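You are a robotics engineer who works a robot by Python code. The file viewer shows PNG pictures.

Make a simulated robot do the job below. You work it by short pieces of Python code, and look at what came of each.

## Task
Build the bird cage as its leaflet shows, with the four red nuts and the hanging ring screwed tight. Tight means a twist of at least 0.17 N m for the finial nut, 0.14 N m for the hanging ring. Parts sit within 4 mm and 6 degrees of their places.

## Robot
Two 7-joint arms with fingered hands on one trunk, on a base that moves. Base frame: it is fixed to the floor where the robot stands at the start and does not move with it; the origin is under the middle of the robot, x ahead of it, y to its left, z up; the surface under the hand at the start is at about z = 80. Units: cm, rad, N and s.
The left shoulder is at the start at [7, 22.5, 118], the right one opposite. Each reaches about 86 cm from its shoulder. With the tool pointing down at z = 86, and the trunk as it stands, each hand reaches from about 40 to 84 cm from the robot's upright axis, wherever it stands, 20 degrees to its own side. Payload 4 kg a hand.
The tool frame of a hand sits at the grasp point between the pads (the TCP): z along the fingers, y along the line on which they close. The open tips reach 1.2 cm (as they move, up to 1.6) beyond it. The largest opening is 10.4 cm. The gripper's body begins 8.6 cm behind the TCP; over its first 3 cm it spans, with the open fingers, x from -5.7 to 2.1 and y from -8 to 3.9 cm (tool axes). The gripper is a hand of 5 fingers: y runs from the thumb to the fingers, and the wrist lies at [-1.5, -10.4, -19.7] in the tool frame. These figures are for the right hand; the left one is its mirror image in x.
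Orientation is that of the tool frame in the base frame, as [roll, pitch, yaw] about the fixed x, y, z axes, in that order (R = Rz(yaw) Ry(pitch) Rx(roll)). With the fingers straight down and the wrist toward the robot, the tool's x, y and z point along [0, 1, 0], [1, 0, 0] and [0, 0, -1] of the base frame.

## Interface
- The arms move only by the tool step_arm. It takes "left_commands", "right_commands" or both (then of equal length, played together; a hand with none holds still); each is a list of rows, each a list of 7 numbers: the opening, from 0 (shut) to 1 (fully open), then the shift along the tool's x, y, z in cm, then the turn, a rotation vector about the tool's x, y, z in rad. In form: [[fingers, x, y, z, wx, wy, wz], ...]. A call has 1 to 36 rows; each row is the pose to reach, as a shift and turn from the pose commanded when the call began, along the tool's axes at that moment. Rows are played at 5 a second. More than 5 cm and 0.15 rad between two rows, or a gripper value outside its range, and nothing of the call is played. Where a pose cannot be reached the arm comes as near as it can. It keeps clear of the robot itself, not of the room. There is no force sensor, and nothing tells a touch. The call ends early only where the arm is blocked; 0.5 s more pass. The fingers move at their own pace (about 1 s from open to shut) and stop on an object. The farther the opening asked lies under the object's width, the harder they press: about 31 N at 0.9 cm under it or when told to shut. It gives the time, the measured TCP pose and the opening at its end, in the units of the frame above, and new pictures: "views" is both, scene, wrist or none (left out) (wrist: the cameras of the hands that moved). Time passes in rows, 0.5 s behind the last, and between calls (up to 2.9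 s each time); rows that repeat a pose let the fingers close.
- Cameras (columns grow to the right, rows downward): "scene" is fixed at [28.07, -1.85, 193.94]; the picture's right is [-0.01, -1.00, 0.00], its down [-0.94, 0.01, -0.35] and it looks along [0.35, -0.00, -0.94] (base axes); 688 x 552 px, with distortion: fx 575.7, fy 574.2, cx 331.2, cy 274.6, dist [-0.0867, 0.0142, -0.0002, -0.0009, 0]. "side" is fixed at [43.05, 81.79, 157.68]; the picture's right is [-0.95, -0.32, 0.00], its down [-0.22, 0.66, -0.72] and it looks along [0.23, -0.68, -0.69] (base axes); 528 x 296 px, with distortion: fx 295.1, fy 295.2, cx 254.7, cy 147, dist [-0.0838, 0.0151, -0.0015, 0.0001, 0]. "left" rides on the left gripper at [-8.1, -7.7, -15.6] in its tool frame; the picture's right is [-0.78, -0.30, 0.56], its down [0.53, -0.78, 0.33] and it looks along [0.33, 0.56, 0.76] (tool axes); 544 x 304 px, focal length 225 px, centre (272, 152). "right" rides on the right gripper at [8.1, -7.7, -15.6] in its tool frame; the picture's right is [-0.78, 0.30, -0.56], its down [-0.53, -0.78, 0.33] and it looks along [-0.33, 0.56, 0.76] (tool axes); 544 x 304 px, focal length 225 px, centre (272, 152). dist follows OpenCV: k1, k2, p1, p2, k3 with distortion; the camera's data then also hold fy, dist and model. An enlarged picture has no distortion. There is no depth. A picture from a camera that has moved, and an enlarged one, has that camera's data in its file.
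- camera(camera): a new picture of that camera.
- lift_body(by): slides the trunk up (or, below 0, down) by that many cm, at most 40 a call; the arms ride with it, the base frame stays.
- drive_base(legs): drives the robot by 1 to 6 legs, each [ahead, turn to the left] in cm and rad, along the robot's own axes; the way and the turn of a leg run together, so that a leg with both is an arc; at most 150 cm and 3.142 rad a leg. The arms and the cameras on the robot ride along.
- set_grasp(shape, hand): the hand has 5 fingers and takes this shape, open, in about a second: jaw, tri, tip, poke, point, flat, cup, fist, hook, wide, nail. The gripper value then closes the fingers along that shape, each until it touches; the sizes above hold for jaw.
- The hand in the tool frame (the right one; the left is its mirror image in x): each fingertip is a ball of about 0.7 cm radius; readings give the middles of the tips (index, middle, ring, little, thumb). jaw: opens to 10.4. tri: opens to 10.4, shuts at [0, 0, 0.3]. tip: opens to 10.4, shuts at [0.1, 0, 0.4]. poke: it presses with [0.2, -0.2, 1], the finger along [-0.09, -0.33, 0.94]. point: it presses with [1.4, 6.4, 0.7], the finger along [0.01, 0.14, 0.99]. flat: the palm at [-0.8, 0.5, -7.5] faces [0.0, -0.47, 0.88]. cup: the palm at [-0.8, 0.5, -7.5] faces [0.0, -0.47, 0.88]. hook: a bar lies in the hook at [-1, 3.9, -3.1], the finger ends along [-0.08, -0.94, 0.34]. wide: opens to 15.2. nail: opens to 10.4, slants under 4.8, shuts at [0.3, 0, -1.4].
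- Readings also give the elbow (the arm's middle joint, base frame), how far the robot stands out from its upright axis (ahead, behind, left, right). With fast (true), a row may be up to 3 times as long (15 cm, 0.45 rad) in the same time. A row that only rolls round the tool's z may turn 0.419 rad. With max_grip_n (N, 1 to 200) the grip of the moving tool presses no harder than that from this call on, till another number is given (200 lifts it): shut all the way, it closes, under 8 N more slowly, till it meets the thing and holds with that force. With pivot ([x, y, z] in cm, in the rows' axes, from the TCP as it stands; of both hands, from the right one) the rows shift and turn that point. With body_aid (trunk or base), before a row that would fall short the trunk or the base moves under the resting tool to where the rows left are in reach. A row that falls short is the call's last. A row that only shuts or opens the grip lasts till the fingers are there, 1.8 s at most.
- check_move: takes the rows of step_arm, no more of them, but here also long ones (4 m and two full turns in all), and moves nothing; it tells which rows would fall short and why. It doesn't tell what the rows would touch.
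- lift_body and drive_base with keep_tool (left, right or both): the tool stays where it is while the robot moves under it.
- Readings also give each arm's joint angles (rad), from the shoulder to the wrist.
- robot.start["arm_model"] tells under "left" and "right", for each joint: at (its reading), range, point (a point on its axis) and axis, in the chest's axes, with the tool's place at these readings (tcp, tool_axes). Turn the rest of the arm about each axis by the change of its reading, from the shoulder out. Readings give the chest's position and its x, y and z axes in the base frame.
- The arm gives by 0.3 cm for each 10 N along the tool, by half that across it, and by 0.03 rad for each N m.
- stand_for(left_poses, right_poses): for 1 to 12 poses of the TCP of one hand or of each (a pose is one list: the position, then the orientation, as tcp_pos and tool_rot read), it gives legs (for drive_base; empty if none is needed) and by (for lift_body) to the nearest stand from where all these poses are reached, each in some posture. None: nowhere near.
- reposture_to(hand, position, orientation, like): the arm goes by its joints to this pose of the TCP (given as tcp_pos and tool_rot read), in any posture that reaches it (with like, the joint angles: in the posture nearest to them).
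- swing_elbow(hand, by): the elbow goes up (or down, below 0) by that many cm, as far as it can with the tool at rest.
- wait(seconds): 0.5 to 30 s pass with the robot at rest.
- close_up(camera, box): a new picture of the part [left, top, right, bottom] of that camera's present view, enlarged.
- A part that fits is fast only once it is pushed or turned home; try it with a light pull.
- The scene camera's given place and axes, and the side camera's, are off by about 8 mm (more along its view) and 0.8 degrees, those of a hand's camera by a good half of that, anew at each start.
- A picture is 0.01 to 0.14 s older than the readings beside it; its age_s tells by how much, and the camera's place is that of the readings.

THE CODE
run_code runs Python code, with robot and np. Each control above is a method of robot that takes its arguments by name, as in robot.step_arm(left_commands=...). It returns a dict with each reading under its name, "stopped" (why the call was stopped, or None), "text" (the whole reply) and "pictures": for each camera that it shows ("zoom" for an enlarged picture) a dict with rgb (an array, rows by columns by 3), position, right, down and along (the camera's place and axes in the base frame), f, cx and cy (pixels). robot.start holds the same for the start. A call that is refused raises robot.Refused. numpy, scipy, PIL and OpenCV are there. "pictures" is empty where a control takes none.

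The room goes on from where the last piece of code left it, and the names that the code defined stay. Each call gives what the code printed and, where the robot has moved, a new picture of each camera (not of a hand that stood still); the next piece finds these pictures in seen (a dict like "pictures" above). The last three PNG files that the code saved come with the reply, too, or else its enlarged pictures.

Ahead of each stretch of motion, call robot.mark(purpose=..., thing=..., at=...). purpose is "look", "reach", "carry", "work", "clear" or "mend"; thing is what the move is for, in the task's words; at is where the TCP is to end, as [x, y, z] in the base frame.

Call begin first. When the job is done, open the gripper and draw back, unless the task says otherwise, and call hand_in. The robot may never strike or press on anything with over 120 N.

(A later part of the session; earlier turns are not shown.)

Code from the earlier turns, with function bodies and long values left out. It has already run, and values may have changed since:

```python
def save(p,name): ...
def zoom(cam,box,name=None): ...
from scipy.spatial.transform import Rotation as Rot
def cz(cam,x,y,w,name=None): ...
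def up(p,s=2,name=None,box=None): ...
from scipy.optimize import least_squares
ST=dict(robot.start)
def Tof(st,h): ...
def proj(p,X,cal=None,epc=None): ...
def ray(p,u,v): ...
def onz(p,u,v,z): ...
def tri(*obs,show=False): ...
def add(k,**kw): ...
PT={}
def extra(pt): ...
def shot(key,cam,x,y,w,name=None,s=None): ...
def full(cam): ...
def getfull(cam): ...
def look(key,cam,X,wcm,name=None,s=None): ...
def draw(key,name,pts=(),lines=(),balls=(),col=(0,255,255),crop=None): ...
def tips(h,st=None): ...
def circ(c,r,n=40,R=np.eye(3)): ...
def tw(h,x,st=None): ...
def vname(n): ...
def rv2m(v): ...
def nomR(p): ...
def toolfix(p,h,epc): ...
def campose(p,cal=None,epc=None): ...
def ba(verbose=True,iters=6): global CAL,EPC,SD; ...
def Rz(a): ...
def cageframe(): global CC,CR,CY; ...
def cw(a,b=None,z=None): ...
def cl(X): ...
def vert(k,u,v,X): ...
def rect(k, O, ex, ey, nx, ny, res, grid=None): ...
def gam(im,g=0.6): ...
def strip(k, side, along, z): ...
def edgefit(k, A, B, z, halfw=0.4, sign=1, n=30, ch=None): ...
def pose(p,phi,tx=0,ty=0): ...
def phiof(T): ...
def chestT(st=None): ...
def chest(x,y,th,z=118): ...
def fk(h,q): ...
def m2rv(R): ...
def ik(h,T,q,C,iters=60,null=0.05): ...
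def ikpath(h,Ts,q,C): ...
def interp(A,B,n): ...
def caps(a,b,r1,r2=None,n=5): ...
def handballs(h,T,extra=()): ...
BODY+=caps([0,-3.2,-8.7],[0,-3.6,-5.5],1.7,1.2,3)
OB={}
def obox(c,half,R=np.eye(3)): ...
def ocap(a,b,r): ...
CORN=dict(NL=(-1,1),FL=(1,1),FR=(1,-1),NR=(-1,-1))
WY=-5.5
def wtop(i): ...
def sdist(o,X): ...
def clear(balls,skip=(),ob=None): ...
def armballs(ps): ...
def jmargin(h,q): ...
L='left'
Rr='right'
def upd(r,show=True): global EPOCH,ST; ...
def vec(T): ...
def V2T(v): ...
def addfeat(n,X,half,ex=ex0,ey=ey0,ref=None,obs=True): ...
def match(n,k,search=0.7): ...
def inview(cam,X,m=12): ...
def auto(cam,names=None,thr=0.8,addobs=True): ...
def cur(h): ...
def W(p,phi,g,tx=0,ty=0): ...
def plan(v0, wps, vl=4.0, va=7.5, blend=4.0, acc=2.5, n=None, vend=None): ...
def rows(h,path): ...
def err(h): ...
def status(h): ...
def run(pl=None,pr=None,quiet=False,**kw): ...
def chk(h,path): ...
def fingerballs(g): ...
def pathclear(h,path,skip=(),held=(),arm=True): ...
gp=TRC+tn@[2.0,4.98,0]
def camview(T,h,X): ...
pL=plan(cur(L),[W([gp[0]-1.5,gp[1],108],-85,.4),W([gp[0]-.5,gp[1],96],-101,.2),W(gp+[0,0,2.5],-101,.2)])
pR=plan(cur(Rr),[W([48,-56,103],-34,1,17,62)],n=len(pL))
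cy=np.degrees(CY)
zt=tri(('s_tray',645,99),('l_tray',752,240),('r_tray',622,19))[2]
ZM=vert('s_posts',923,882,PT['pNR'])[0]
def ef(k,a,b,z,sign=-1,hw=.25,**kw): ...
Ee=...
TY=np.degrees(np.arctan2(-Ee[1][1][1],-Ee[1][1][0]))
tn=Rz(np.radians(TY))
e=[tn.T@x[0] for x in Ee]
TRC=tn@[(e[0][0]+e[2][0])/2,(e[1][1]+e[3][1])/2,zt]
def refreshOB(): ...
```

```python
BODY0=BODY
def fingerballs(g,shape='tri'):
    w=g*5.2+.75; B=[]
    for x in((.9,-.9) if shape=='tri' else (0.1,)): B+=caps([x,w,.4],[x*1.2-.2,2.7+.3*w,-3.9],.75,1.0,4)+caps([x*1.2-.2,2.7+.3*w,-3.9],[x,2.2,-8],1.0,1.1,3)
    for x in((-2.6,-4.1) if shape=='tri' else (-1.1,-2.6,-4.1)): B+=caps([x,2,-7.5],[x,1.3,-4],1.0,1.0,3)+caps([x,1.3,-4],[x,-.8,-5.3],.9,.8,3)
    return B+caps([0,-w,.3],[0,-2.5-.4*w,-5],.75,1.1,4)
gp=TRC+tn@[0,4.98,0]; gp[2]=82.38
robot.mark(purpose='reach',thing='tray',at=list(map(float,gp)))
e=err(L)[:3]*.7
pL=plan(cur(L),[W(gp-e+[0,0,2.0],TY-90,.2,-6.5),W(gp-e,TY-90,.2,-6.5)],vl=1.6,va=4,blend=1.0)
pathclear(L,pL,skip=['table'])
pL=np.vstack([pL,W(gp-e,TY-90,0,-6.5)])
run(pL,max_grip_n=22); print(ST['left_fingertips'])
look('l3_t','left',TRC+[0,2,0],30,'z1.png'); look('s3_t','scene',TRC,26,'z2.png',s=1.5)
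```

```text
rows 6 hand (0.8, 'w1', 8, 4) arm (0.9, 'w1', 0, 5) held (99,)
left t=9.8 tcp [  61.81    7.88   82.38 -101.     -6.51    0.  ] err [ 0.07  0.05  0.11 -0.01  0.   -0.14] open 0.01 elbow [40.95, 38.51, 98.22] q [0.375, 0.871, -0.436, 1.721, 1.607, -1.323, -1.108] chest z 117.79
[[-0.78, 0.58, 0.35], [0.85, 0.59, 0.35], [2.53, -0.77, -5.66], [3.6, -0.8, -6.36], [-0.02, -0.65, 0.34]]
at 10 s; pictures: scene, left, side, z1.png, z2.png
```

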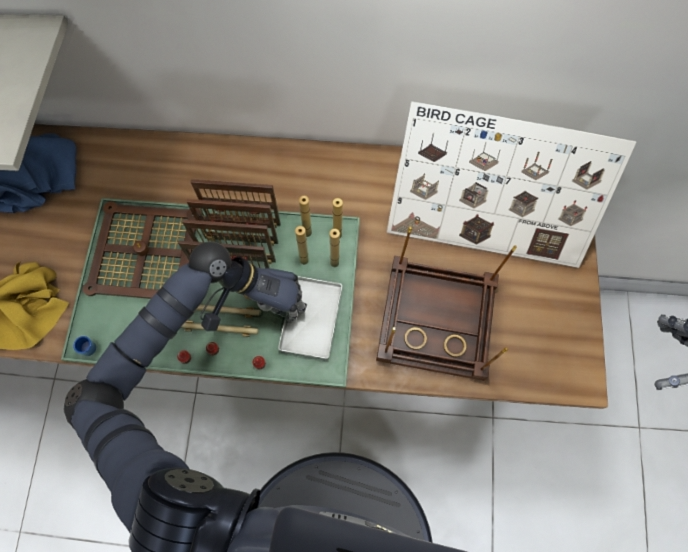

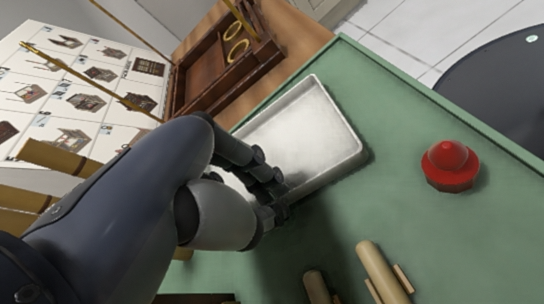

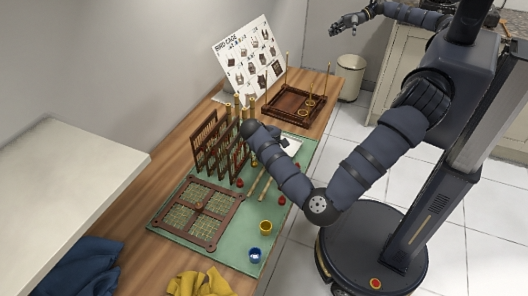

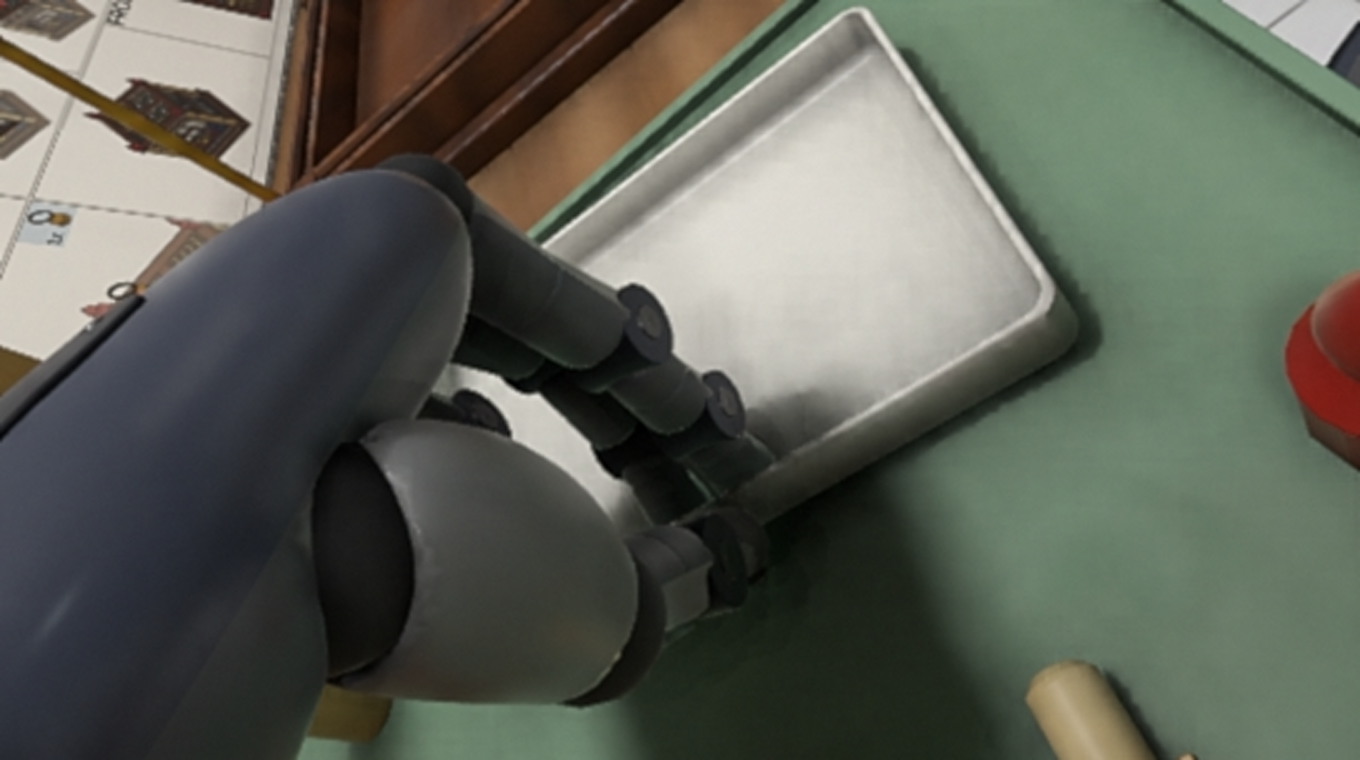

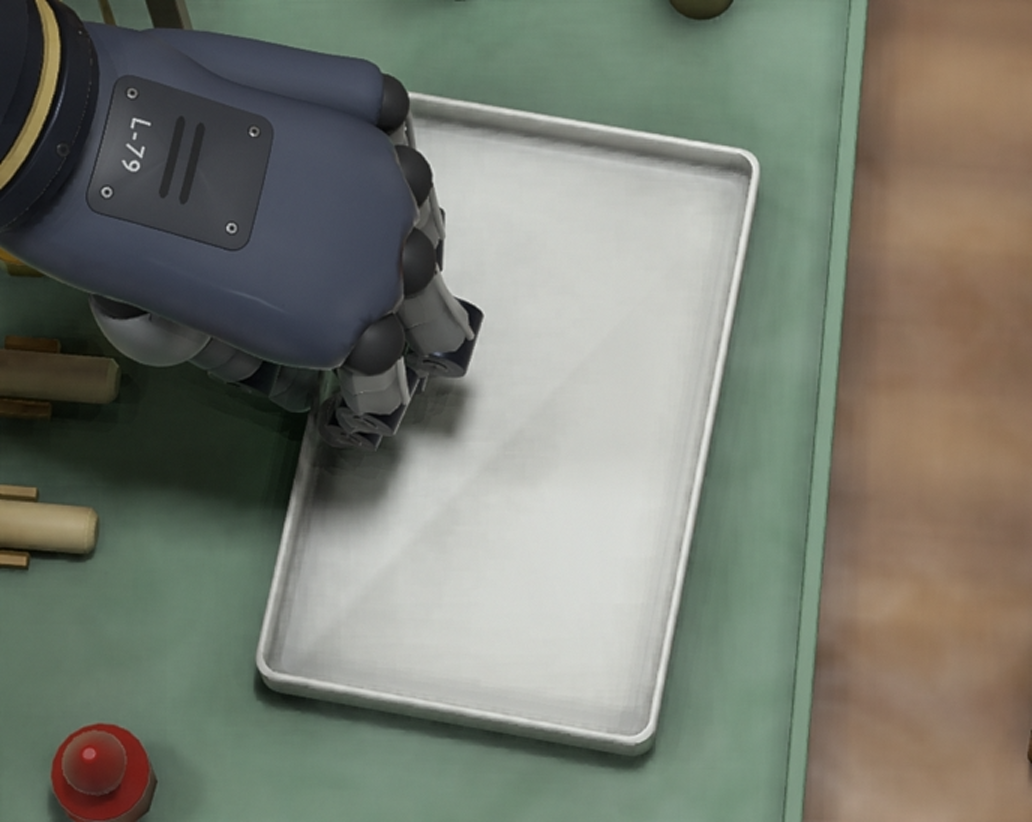

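```python
Tg=Tof(ST,L); TRT=np.eye(4); TRT[:3,:3]=tn; TRT[:3,3]=TRC; TRH=np.linalg.inv(Tg)@TRT
heldT=[((TRH@[a,b,z,1])[:3],.1) for a in np.linspace(-8,8,7) for b in(-5.1,0,5.1) for z in(0,-1.75)]
tp=cw(-1.92,0,104.5)
robot.mark(purpose='carry',thing='tray',at=list(map(float,cw(-1.92,0,83.1))))
c=cur(L)
pL=plan(c,[W(c[:3]+[-.5,0,8],c[3],0,-6.5),W([c[0]-3.5,c[1]-1,105],c[3]+8,0,-6.5),W(tp+[0,8,1],cy-20,0,-6.5),W(tp,cy,0,-6.5)],vl=3.5,va=7,blend=[3,5,4])
pathclear(L,pL,skip=['table'],held=heldT); print(chk(L,pL))
```

```text
rows 21 hand (1.1, 'w1', 8, 0) arm (1.6, 'w1', 0, 0) held (2.8, 'rodFL', 37, 18)
every row is in reach
left fingertips at the last pose, as now bent (base frame): [[59.3, -23.5, 104.2], [59.7, -21.9, 104.2], [58.1, -19.9, 110.1], [58.1, -18.8, 110.8], [58.2, -22.5, 104.1]]
at 10 s; pictures: scene, side
```

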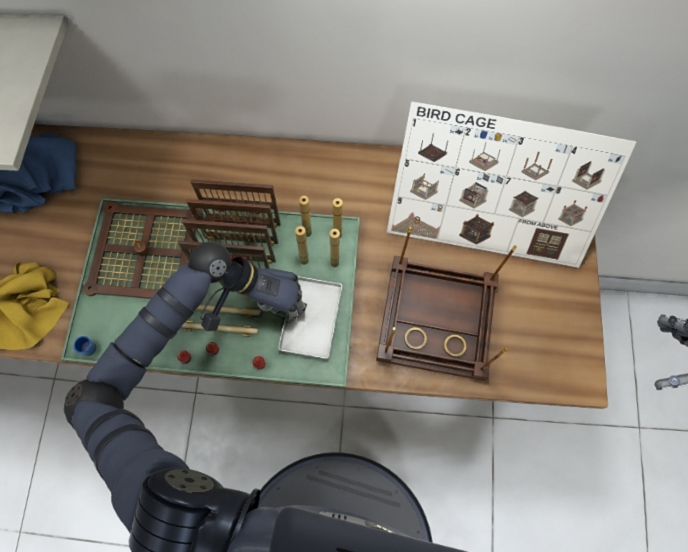

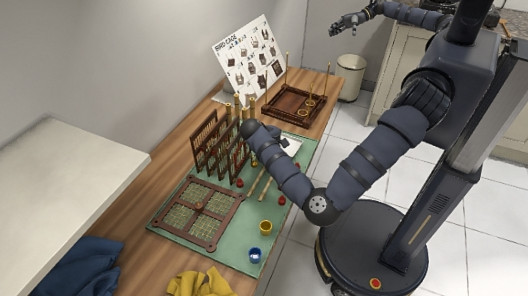

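```python
pL=plan(c,[W(c[:3]+[-.5,0,8],c[3],0,-6.5),W([c[0]-3.5,c[1]-1,106.5],c[3]+8,0,-6.5),W(tp+[0,8,3],cy-20,0,-6.5),W(tp+[0,0,.5],cy,0,-6.5)],vl=3.5,va=7,blend=[3,5,4])
run(pL); print(ST['left_fingertips'])
def rrect(T,a,b,z,r=.5):
    pts=[]
    for k,(sa,sb) in enumerate([(1,1),(-1,1),(-1,-1),(1,-1)]):
        for q in np.linspace(k*np.pi/2,(k+1)*np.pi/2,5): pts.append((T@[sa*(a-r)+r*np.cos(q),sb*(b-r)+r*np.sin(q),z,1])[:3])
    return pts+pts[:1]
def traylines(T): return [rrect(T,7.97,5.09,0),rrect(T,7.97,5.09,-1.75)]
T=Tof(ST,L)@TRH
look('s4','scene',T[:3,3],24,s=1.6); draw('s4','z1.png',lines=traylines(T)[:1])
look('r4','right',T[:3,3],30,s=2); draw('r4','z2.png',lines=traylines(T))
look('l4','left',T[:3,3]+[0,-3,0],30,s=2); draw('l4','z3.png',lines=traylines(T))
```

```text
left t=14.5 tcp [ 58.88 -22.64 104.94 -11.33  -6.28   0.29] err [ 0.02 -0.09 -0.06  0.32  0.16  0.12] open 0.01 elbow [56.38, 9.87, 116.96] q [1.525, 0.127, -1.363, 1.787, 0.794, -1.852, 1.559] chest z 118.15
[[-1.06, 0.37, 0.26], [0.78, 0.68, 0.6], [2.49, -0.52, -6.59], [3.67, -0.55, -6.99], [0.16, -0.55, 0.18]]
at 14 s; pictures: scene, left, side, z1.png, z2.png, z3.png
```

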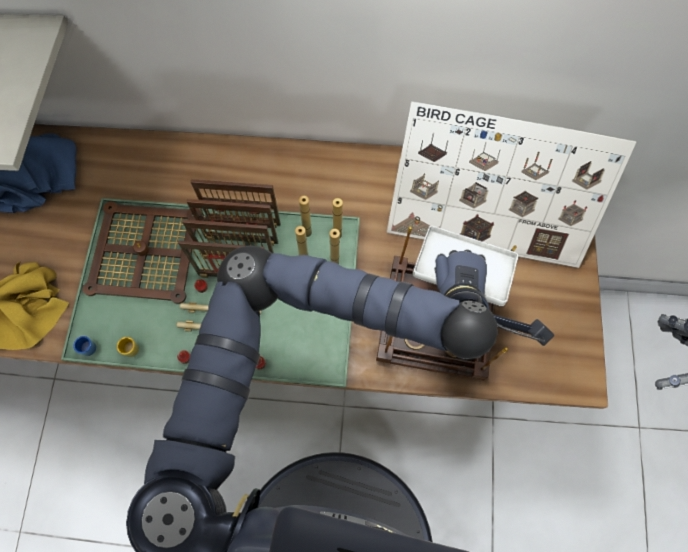

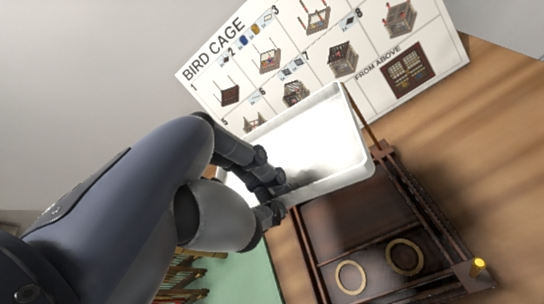

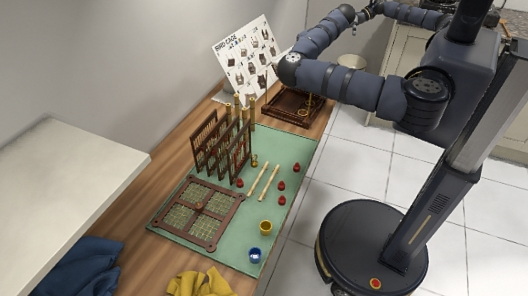

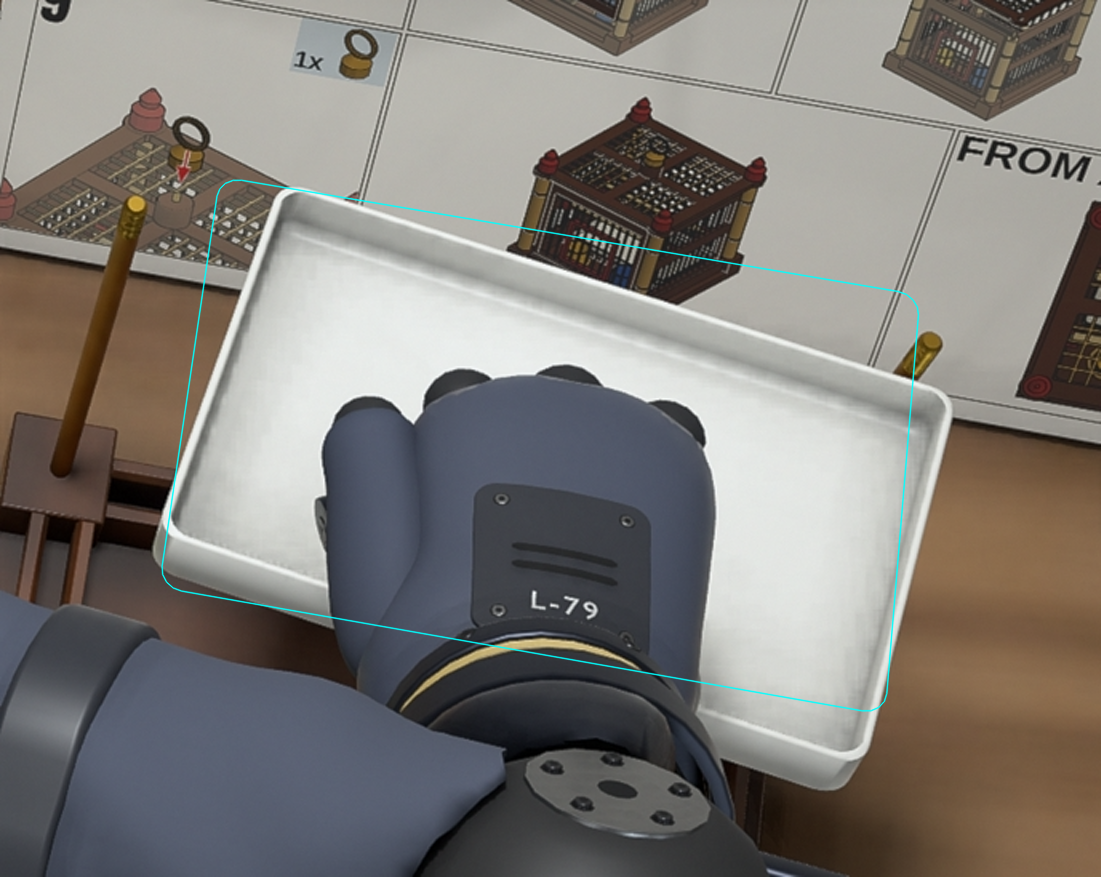

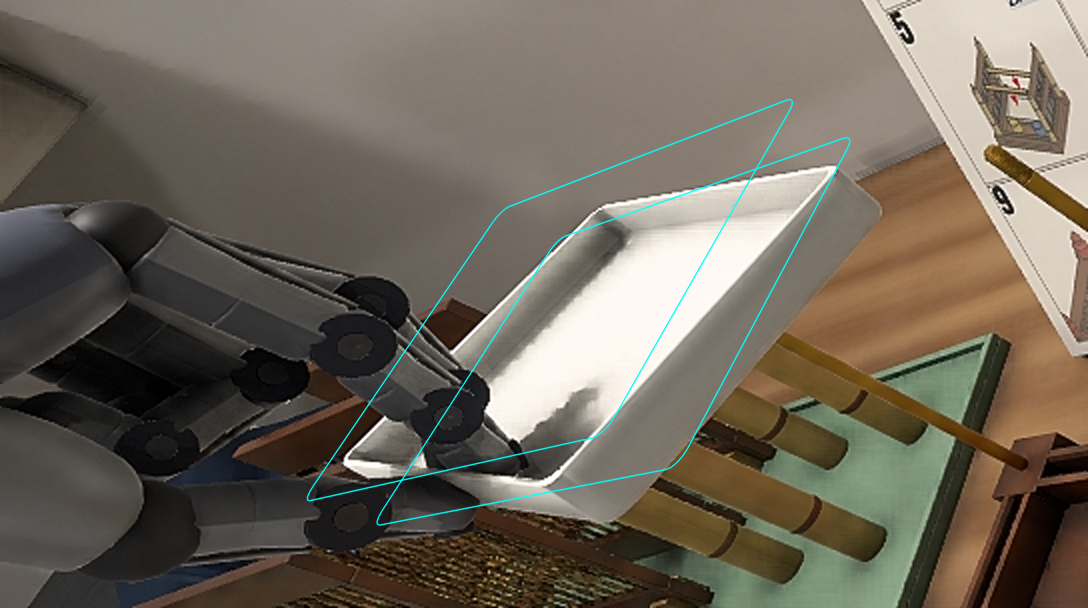

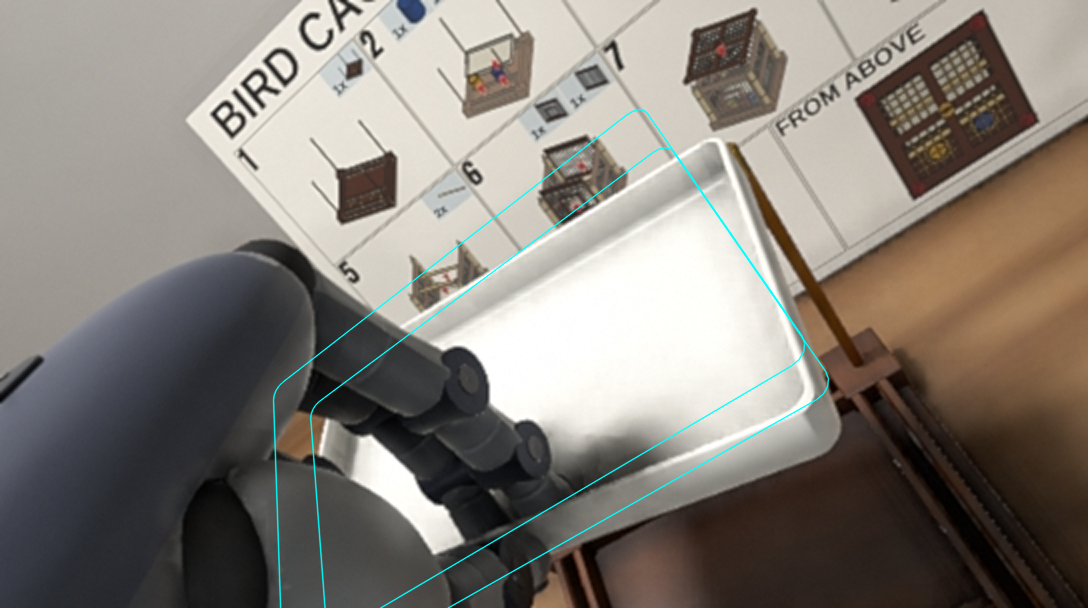

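```python
def fitpose(T0,obs,prior=None,show=True):
    # obs: (picture, body point, (u,v))
    def mk(x):
        T=np.eye(4); T[:3,:3]=rv2m(x[:3])@T0[:3,:3]; T[:3,3]=T0[:3,3]+x[3:]; return T
    def res(x):
        T=mk(x); r=[(proj(k,(T@[*b,1])[:3])-uv)/1.5 for k,b,uv in obs]
        r.append(x/(np.array(prior) if prior is not None else np.array([1,1,1,10,10,10.]))); return np.concatenate(r)
    s=least_squares(res,np.zeros(6),loss='soft_l1',f_scale=2.)
    if show: print('fit px',(s.fun[:-6].reshape(-1,2)*1.5).round(1).tolist(),'sd',np.sqrt(np.diag(np.linalg.inv(s.jac.T@s.jac))))
    return mk(s.x)
def incage(T):
    R=CR.T@T[:3,:3]; return cl(T[:3,3]).round(3),Rot.from_matrix(R).as_euler('ZYX',degrees=True).round(2)
TRH=TRH@np.block([[Rz(-np.pi/2),np.zeros((3,1))],[np.zeros((1,3)),np.ones((1,1))]])  # tray x: toward the back of the cage
def traylines(T): return [rrect(T,5.09,7.97,0),rrect(T,5.09,7.97,-1.75)]
ca,cb=5.09-.15,7.97-.15
fl,fr,nr,nl=[ca,cb,0],[ca,-cb,0],[-ca,-cb,0],[-ca,cb,0]
Tt=fitpose(Tof(ST,L)@TRH,[('s4',fl,(281,190)),('s4',fr,(949,397)),('s4',nr,(860,757)),('s4',nl,(164,529)),('r4',fr,(836,167)),('r4',nr,(551,486)),('r4',fl,(603,208)),('r4',nl,(345,463)),('l4',fr,(722,140)),('l4',nr,(819,402))])
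print(incage(Tof(ST,L)@TRH),incage(Tt))
H2=np.linalg.inv(Tof(ST,L))@Tt; print('tips in tray frame',[(np.linalg.inv(Tt)@[*x,1])[:3].round(2) for x in tips(L)[[0,1,4]]])
goal=np.eye(4); goal[:3,:3]=CR; goal[:3,3]=cw(3.06,0,83.14)
Th=goal@np.linalg.inv(H2); print(vec(Th),cl(Th[:3,3]),clear(handballs(L,Th),skip=['table']))
draw('s4','z1.png',lines=traylines(Tt))
```

```text
fit px [[4.8, 0.8], [-0.0, 0.6], [-0.6, 1.4], [1.9, 3.0], [2.6, -0.2], [0.2, -5.2], [-1.2, 1.5], [0.1, -2.3], [-4.2, -1.1], [-4.1, 4.3]] sd [0.002 0.004 0.002 0.018 0.017 0.018]
(array([  3.196,  -0.041, 105.132]), array([0.26, 0.23, 0.29])) (array([  3.022,  -0.62 , 104.342]), array([-9.79,  9.36, -1.9 ]))
tips in tray frame [array([-4.36, -1.27, -0.38]), array([-4.29,  0.61, -0.61]), array([-5.46, -0.22, -0.54])]
[ 58.823 -22.849  82.919  -1.627 -15.823   0.547] [-1.898 -0.297 82.919] (1.5, 'rodNR', 0)
at 14 s; pictures: z1.png
```

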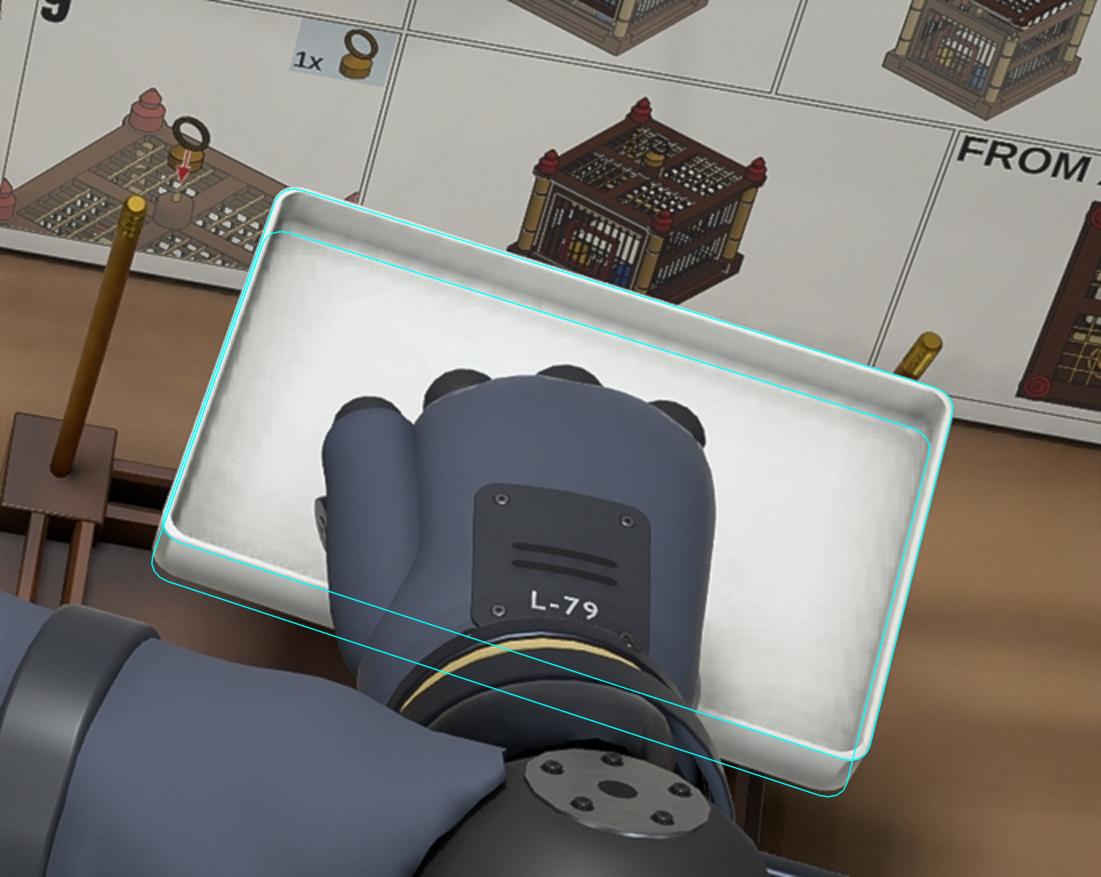

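```python
def Tcage(a,b,z,yaw=0,pitch=0,roll=0):
    T=np.eye(4); T[:3,:3]=CR@Rot.from_euler('ZYX',[yaw,pitch,roll],degrees=True).as_matrix(); T[:3,3]=cw(a,b,z); return T
def Wg(Tobj,H,g): return np.r_[vec(Tobj@np.linalg.inv(H)),g]
heldT=[((H2@[a,b,z,1])[:3],.1) for a in(-5.1,0,5.1) for b in np.linspace(-8,8,7) for z in(0,-1.75)]
pL=plan(cur(L),[Wg(Tcage(2.0,0,103.3,0,3),H2,0),Wg(Tcage(2.3,0,95,0,2),H2,0),Wg(Tcage(2.9,0,85.9,0,2),H2,0)],vl=2.6,va=4,blend=1.0)
pathclear(L,pL,skip=['table'],held=heldT)
run(pL); print(ST['left_fingertips'])
T=Tof(ST,L)@H2; print(incage(T))
look('s5','scene',T[:3,3],22,s=1.6); draw('s5','z1.png',lines=traylines(T)[:1])
look('r5','right',T[:3,3],24,s=2); draw('r5','z2.png',lines=traylines(T))
look('l5','left',T[:3,3]+[0,-3,0],24,s=2); draw('l5','z3.png',lines=traylines(T))
```

```text
rows 12 hand (1.2, 'rodNR', 0, 11) arm (3.7, 'rodNL', 2, 11) held (1.7, 'rodFL', 40, 10)
left t=17.4 tcp [ 58.71 -22.92  85.91  -1.48 -13.73   1.15] err [ 0.05 -0.1   0.06  0.26  0.12  0.18] open 0.01 elbow [54.74, 6.2, 112.17] q [1.421, -0.009, -1.902, 1.649, 0.599, -1.684, 2.061] chest z 118.0
[[-0.9, 0.44, 0.46], [0.84, 0.49, 0.27], [2.49, -0.52, -6.59], [3.67, -0.55, -6.99], [-0.09, -0.68, 0.28]]
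(array([ 2.967, -0.078, 85.945]), array([0.18, 2.17, 0.23]))
at 17 s; pictures: scene, left, side, z1.png, z2.png, z3.png
```

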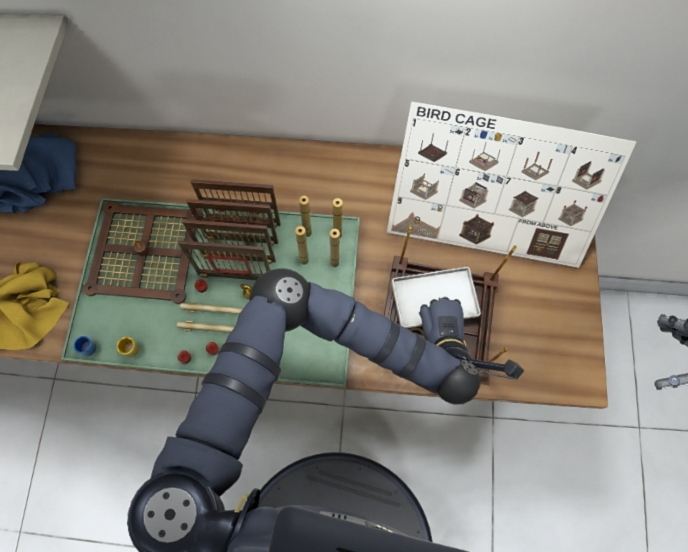

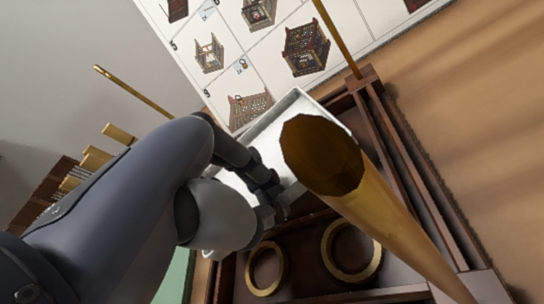

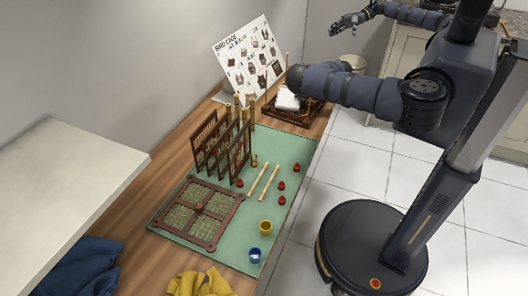

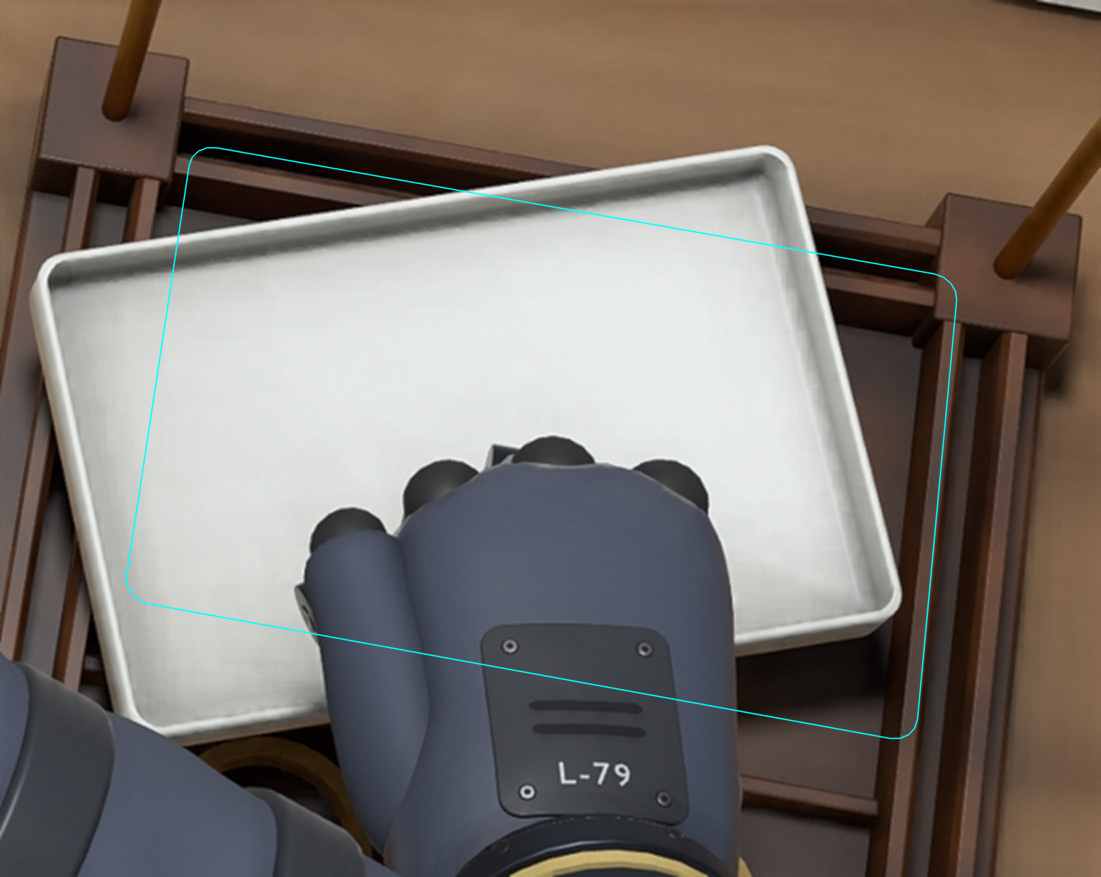

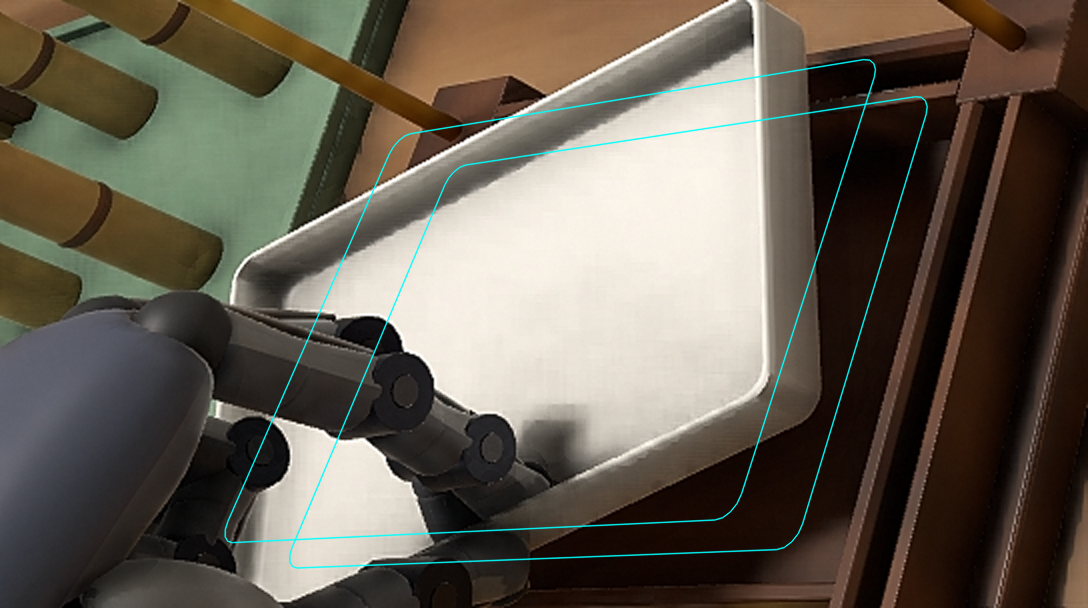

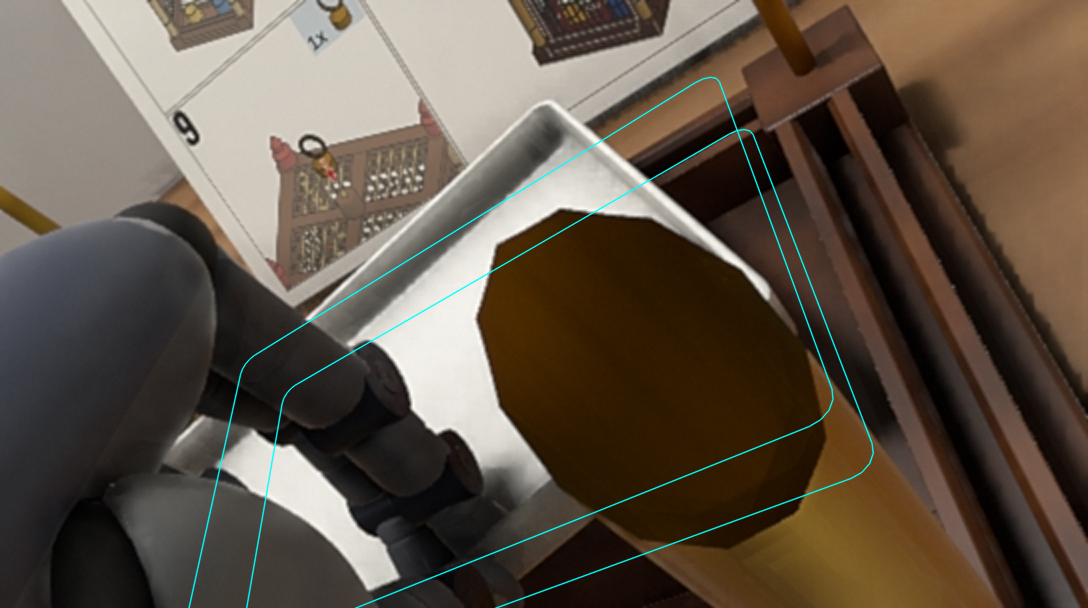

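```python
Tt=fitpose(Tof(ST,L)@H2,[('s5',fl,(37,262)),('s5',fr,(783,149)),('s5',nr,(899,608)),('r5',nr,(768,386)),('r5',fl,(237,267)),('l5',fr,(548,100))])
print(incage(Tt))
H3=np.linalg.inv(Tof(ST,L))@Tt; print('tips in tray frame',[(np.linalg.inv(Tt)@[*x,1])[:3].round(2) for x in tips(L)[[0,1,4]]])
print('bottom corners',[cl((Tt@[a,b,-1.75,1])[:3]).round(2) for a,b,_ in(fl,fr,nr,nl)])
look('r5b','right',Tof(ST,L)[:3,3]+[0,0,1],10,s=2); draw('r5b','z1.png',lines=traylines(Tt),balls=[(x,.7) for x in tips(L)[[0,1,4]]])
look('l5b','left',Tof(ST,L)[:3,3]+[0,0,1],8,s=2); draw('l5b','z2.png',lines=traylines(Tt),balls=[(x,.7) for x in tips(L)[[0,1,4]]])
```

```text
fit px [[6.0, 1.4], [-0.9, -0.4], [-1.6, 0.9], [-0.5, -0.9], [0.4, -1.0], [-0.8, 0.5]] sd [0.004 0.006 0.002 0.019 0.019 0.03 ]
(array([ 2.591,  1.54 , 86.255]), array([20.62, -3.77,  1.44]))
tips in tray frame [array([-4.65, -1.18, -0.37]), array([-4.31,  0.53, -0.21]), array([-5.61, -0.17, -0.41])]
bottom corners [array([ 4.53, 10.67, 85.03]), array([10.06, -3.96, 84.64]), array([ 0.83, -7.43, 83.99]), array([-4.7 ,  7.2 , 84.38])]
at 17 s; pictures: z1.png, z2.png
```

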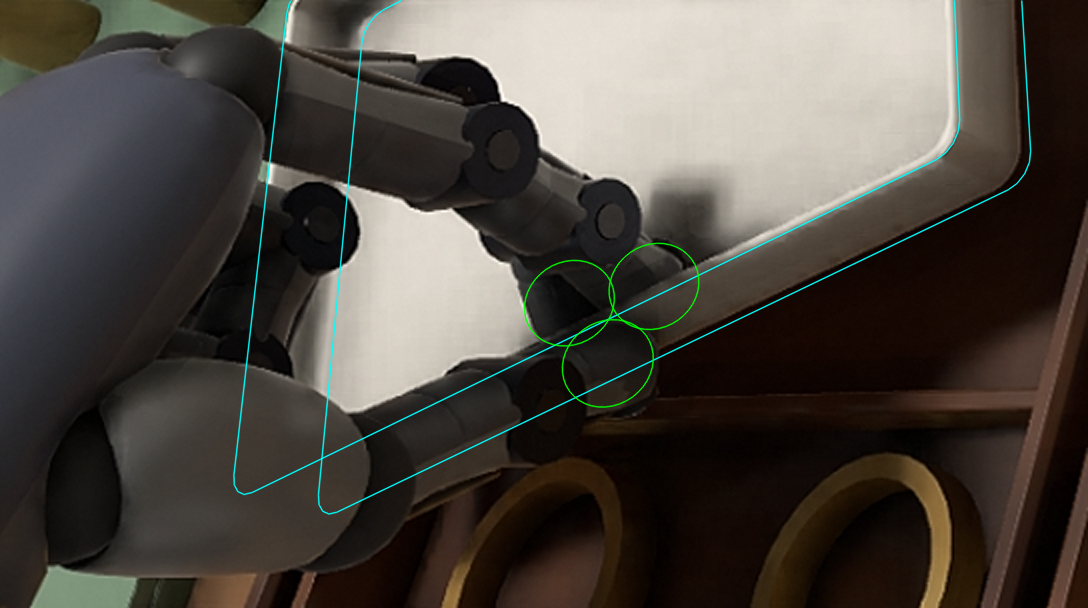

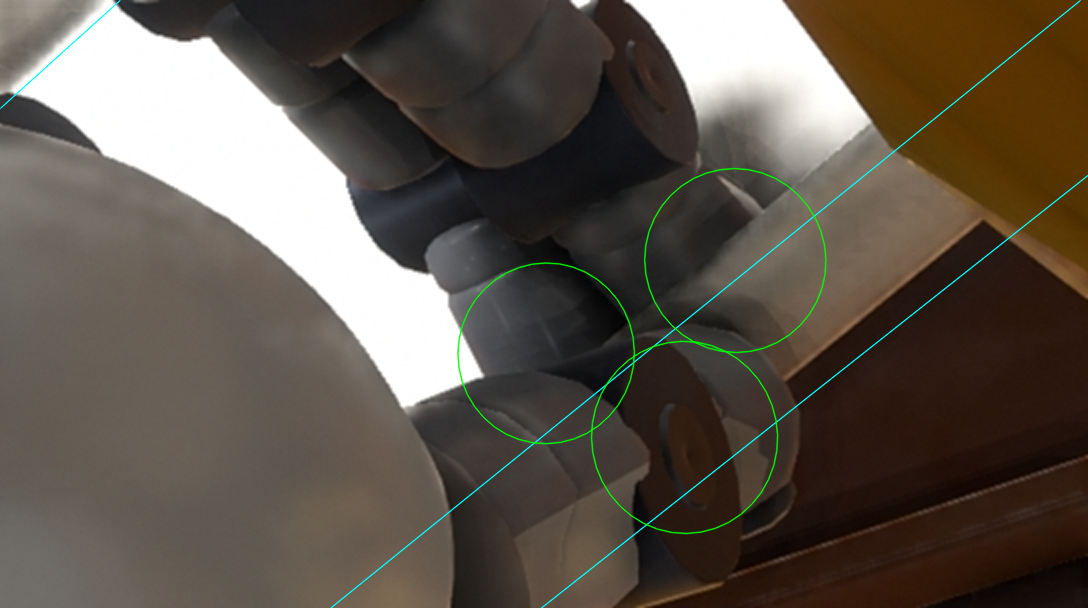

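```python
ims=[]
for i in range(2):
    upd(robot.wait(seconds=0.5)); print(ST['time_s'],ST['left_fingertips'][:2],ST['left_fingertips'][4])
    look('s6_%d'%i,'scene',cw(2,0,86),26,s=1); ims.append(draw('s6_%d'%i,None,lines=traylines(Tt)[:1]))
save(np.hstack(ims),'z1.png')
```

```text
17.9 [[-0.85, 0.64, 0.35], [0.93, 0.58, 0.38]] [0.15, -0.57, 0.23]
18.4 [[-0.82, 0.67, 0.41], [0.91, 0.45, 0.41]] [0.15, -0.57, 0.23]
at 18 s; pictures: scene, side, z1.png
```

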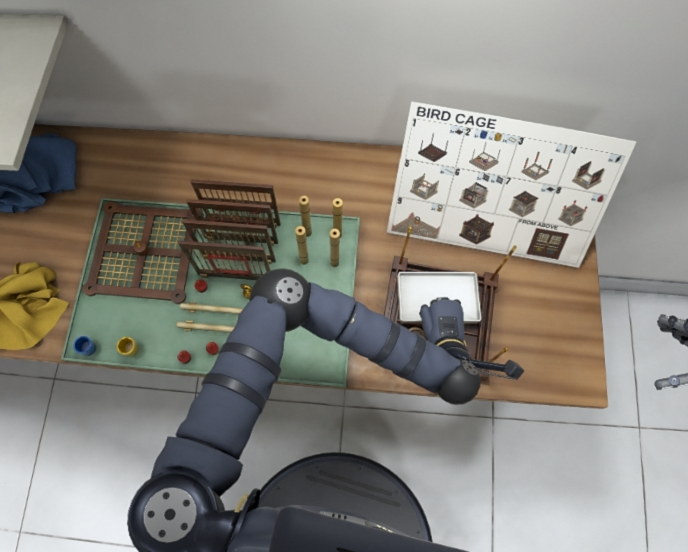

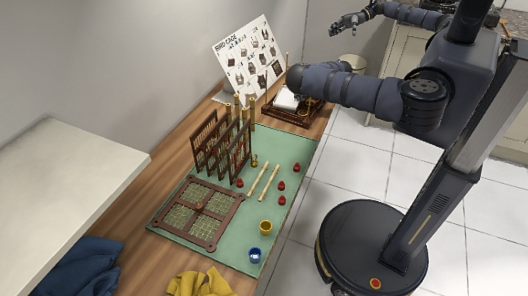

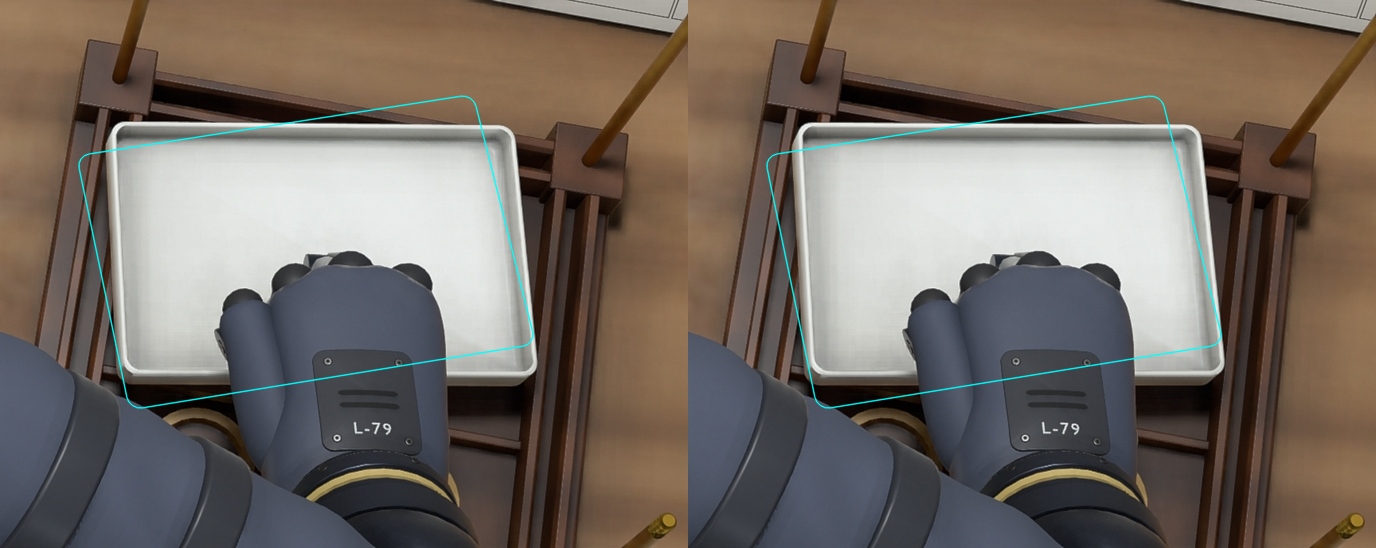

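```python
T=Tof(ST,L)@H2; T[:3,:3]=Rz(np.radians(11))@T[:3,:3]
look('r6','right',T[:3,3],28,'z1.png',s=2); look('s6','scene',T[:3,3],22,'z2.png',s=1.6)
```

```text
at 18 s; pictures: z1.png, z2.png
```

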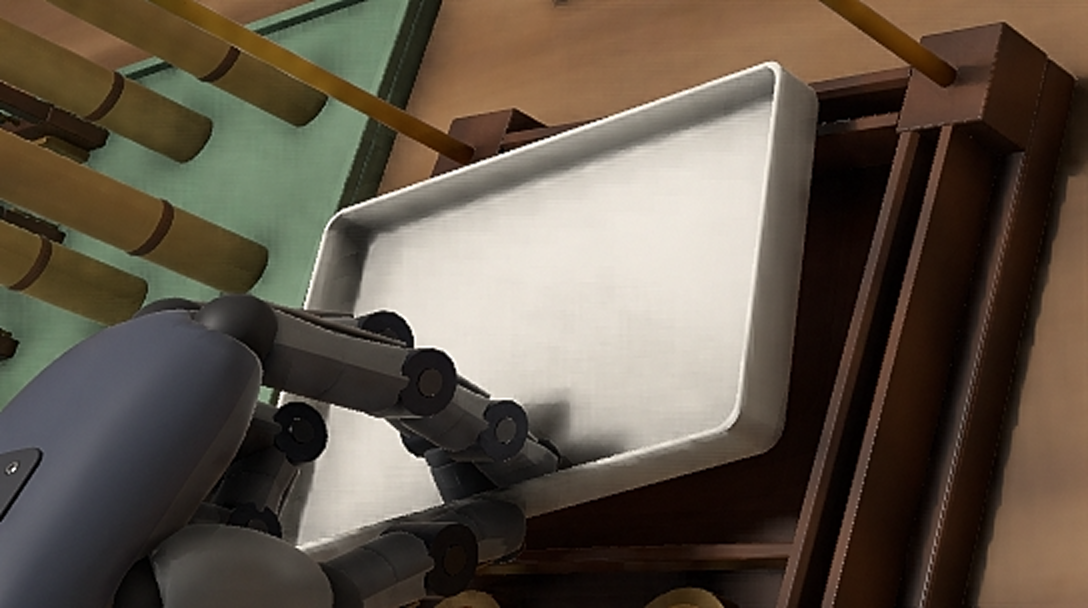

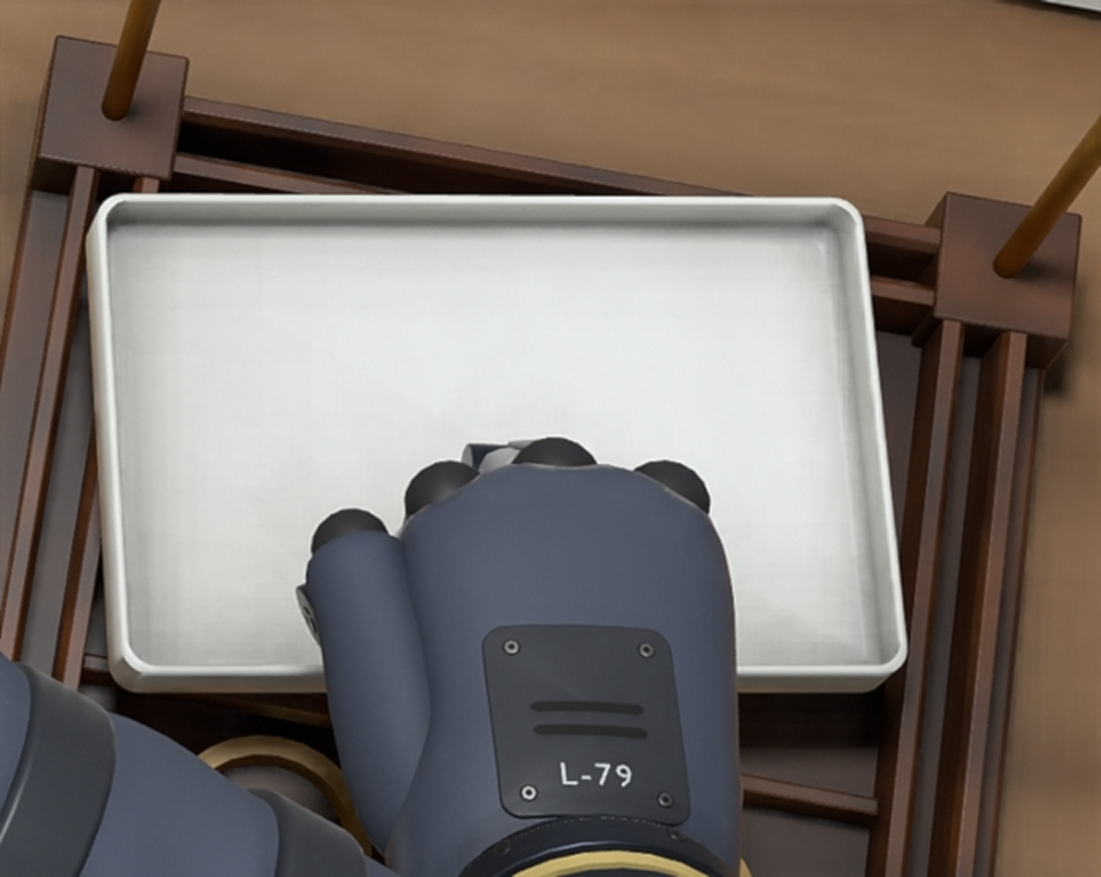

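```python
Tt=fitpose(T,[('s6',fl,(104,200)),('s6',fr,(854,203)),('s6',nr,(902,666)),('s6',nl,(129,666)),('r6',nr,(734,423)),('r6',fl,(334,214)),('r6',fr,(777,63))])
print(incage(Tt)); H3=np.linalg.inv(Tof(ST,L))@Tt
e=err(L)
v=Wg(Tcage(3.0,0,85.35,0,1.5),H3,0); print(v); v[:3]-=e[:3]*.7
pL=plan(cur(L),[v],vl=1,va=2.0,acc=2.5); pL=np.vstack([pL,pL[-1:],pL[-1:]])
pathclear(L,pL,skip=['table'])
run(pL); print(ST['left_fingertips'])
T=Tof(ST,L)@H3; print(incage(T))
look('s7','scene',T[:3,3],22,s=1.6); draw('s7','z1.png',lines=traylines(T)[:1])
look('r7','right',T[:3,3],28,s=2); draw('r7','z2.png',lines=traylines(T))
```

```text
fit px [[0.4, 0.1], [0.3, 0.7], [-1.1, 0.1], [0.2, -0.6], [-0.2, -0.2], [-0.4, 1.9], [0.6, -2.0]] sd [0.004 0.005 0.002 0.016 0.014 0.03 ]
(array([ 2.859,  0.899, 86.065]), array([11.62, -1.19,  2.94]))
[ 58.69  -22.82   85.456 -13.078 -11.125  -1.87    0.   ]
rows 11 hand (1.2, 'rodNR', 0, 0) arm (2.1, 'rodNL', 2, 9) held (99,)
left t=20.7 tcp [ 58.7  -22.73  85.36 -12.82 -10.92  -1.72] err [ 0.03  0.01 -0.05  0.19  0.17  0.25] open 0.01 elbow [55.64, 9.44, 112.97] q [1.438, 0.108, -1.911, 1.752, 0.545, -1.484, 1.967] chest z 118.0
[[-0.82, 0.67, 0.41], [1.03, 0.56, 0.46], [2.49, -0.52, -6.59], [3.67, -0.55, -6.99], [0.12, -0.68, 0.33]]
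(array([ 2.99 ,  0.113, 85.237]), array([0.25, 1.7 , 0.16]))
at 21 s; pictures: scene, left, side, z1.png, z2.png
```

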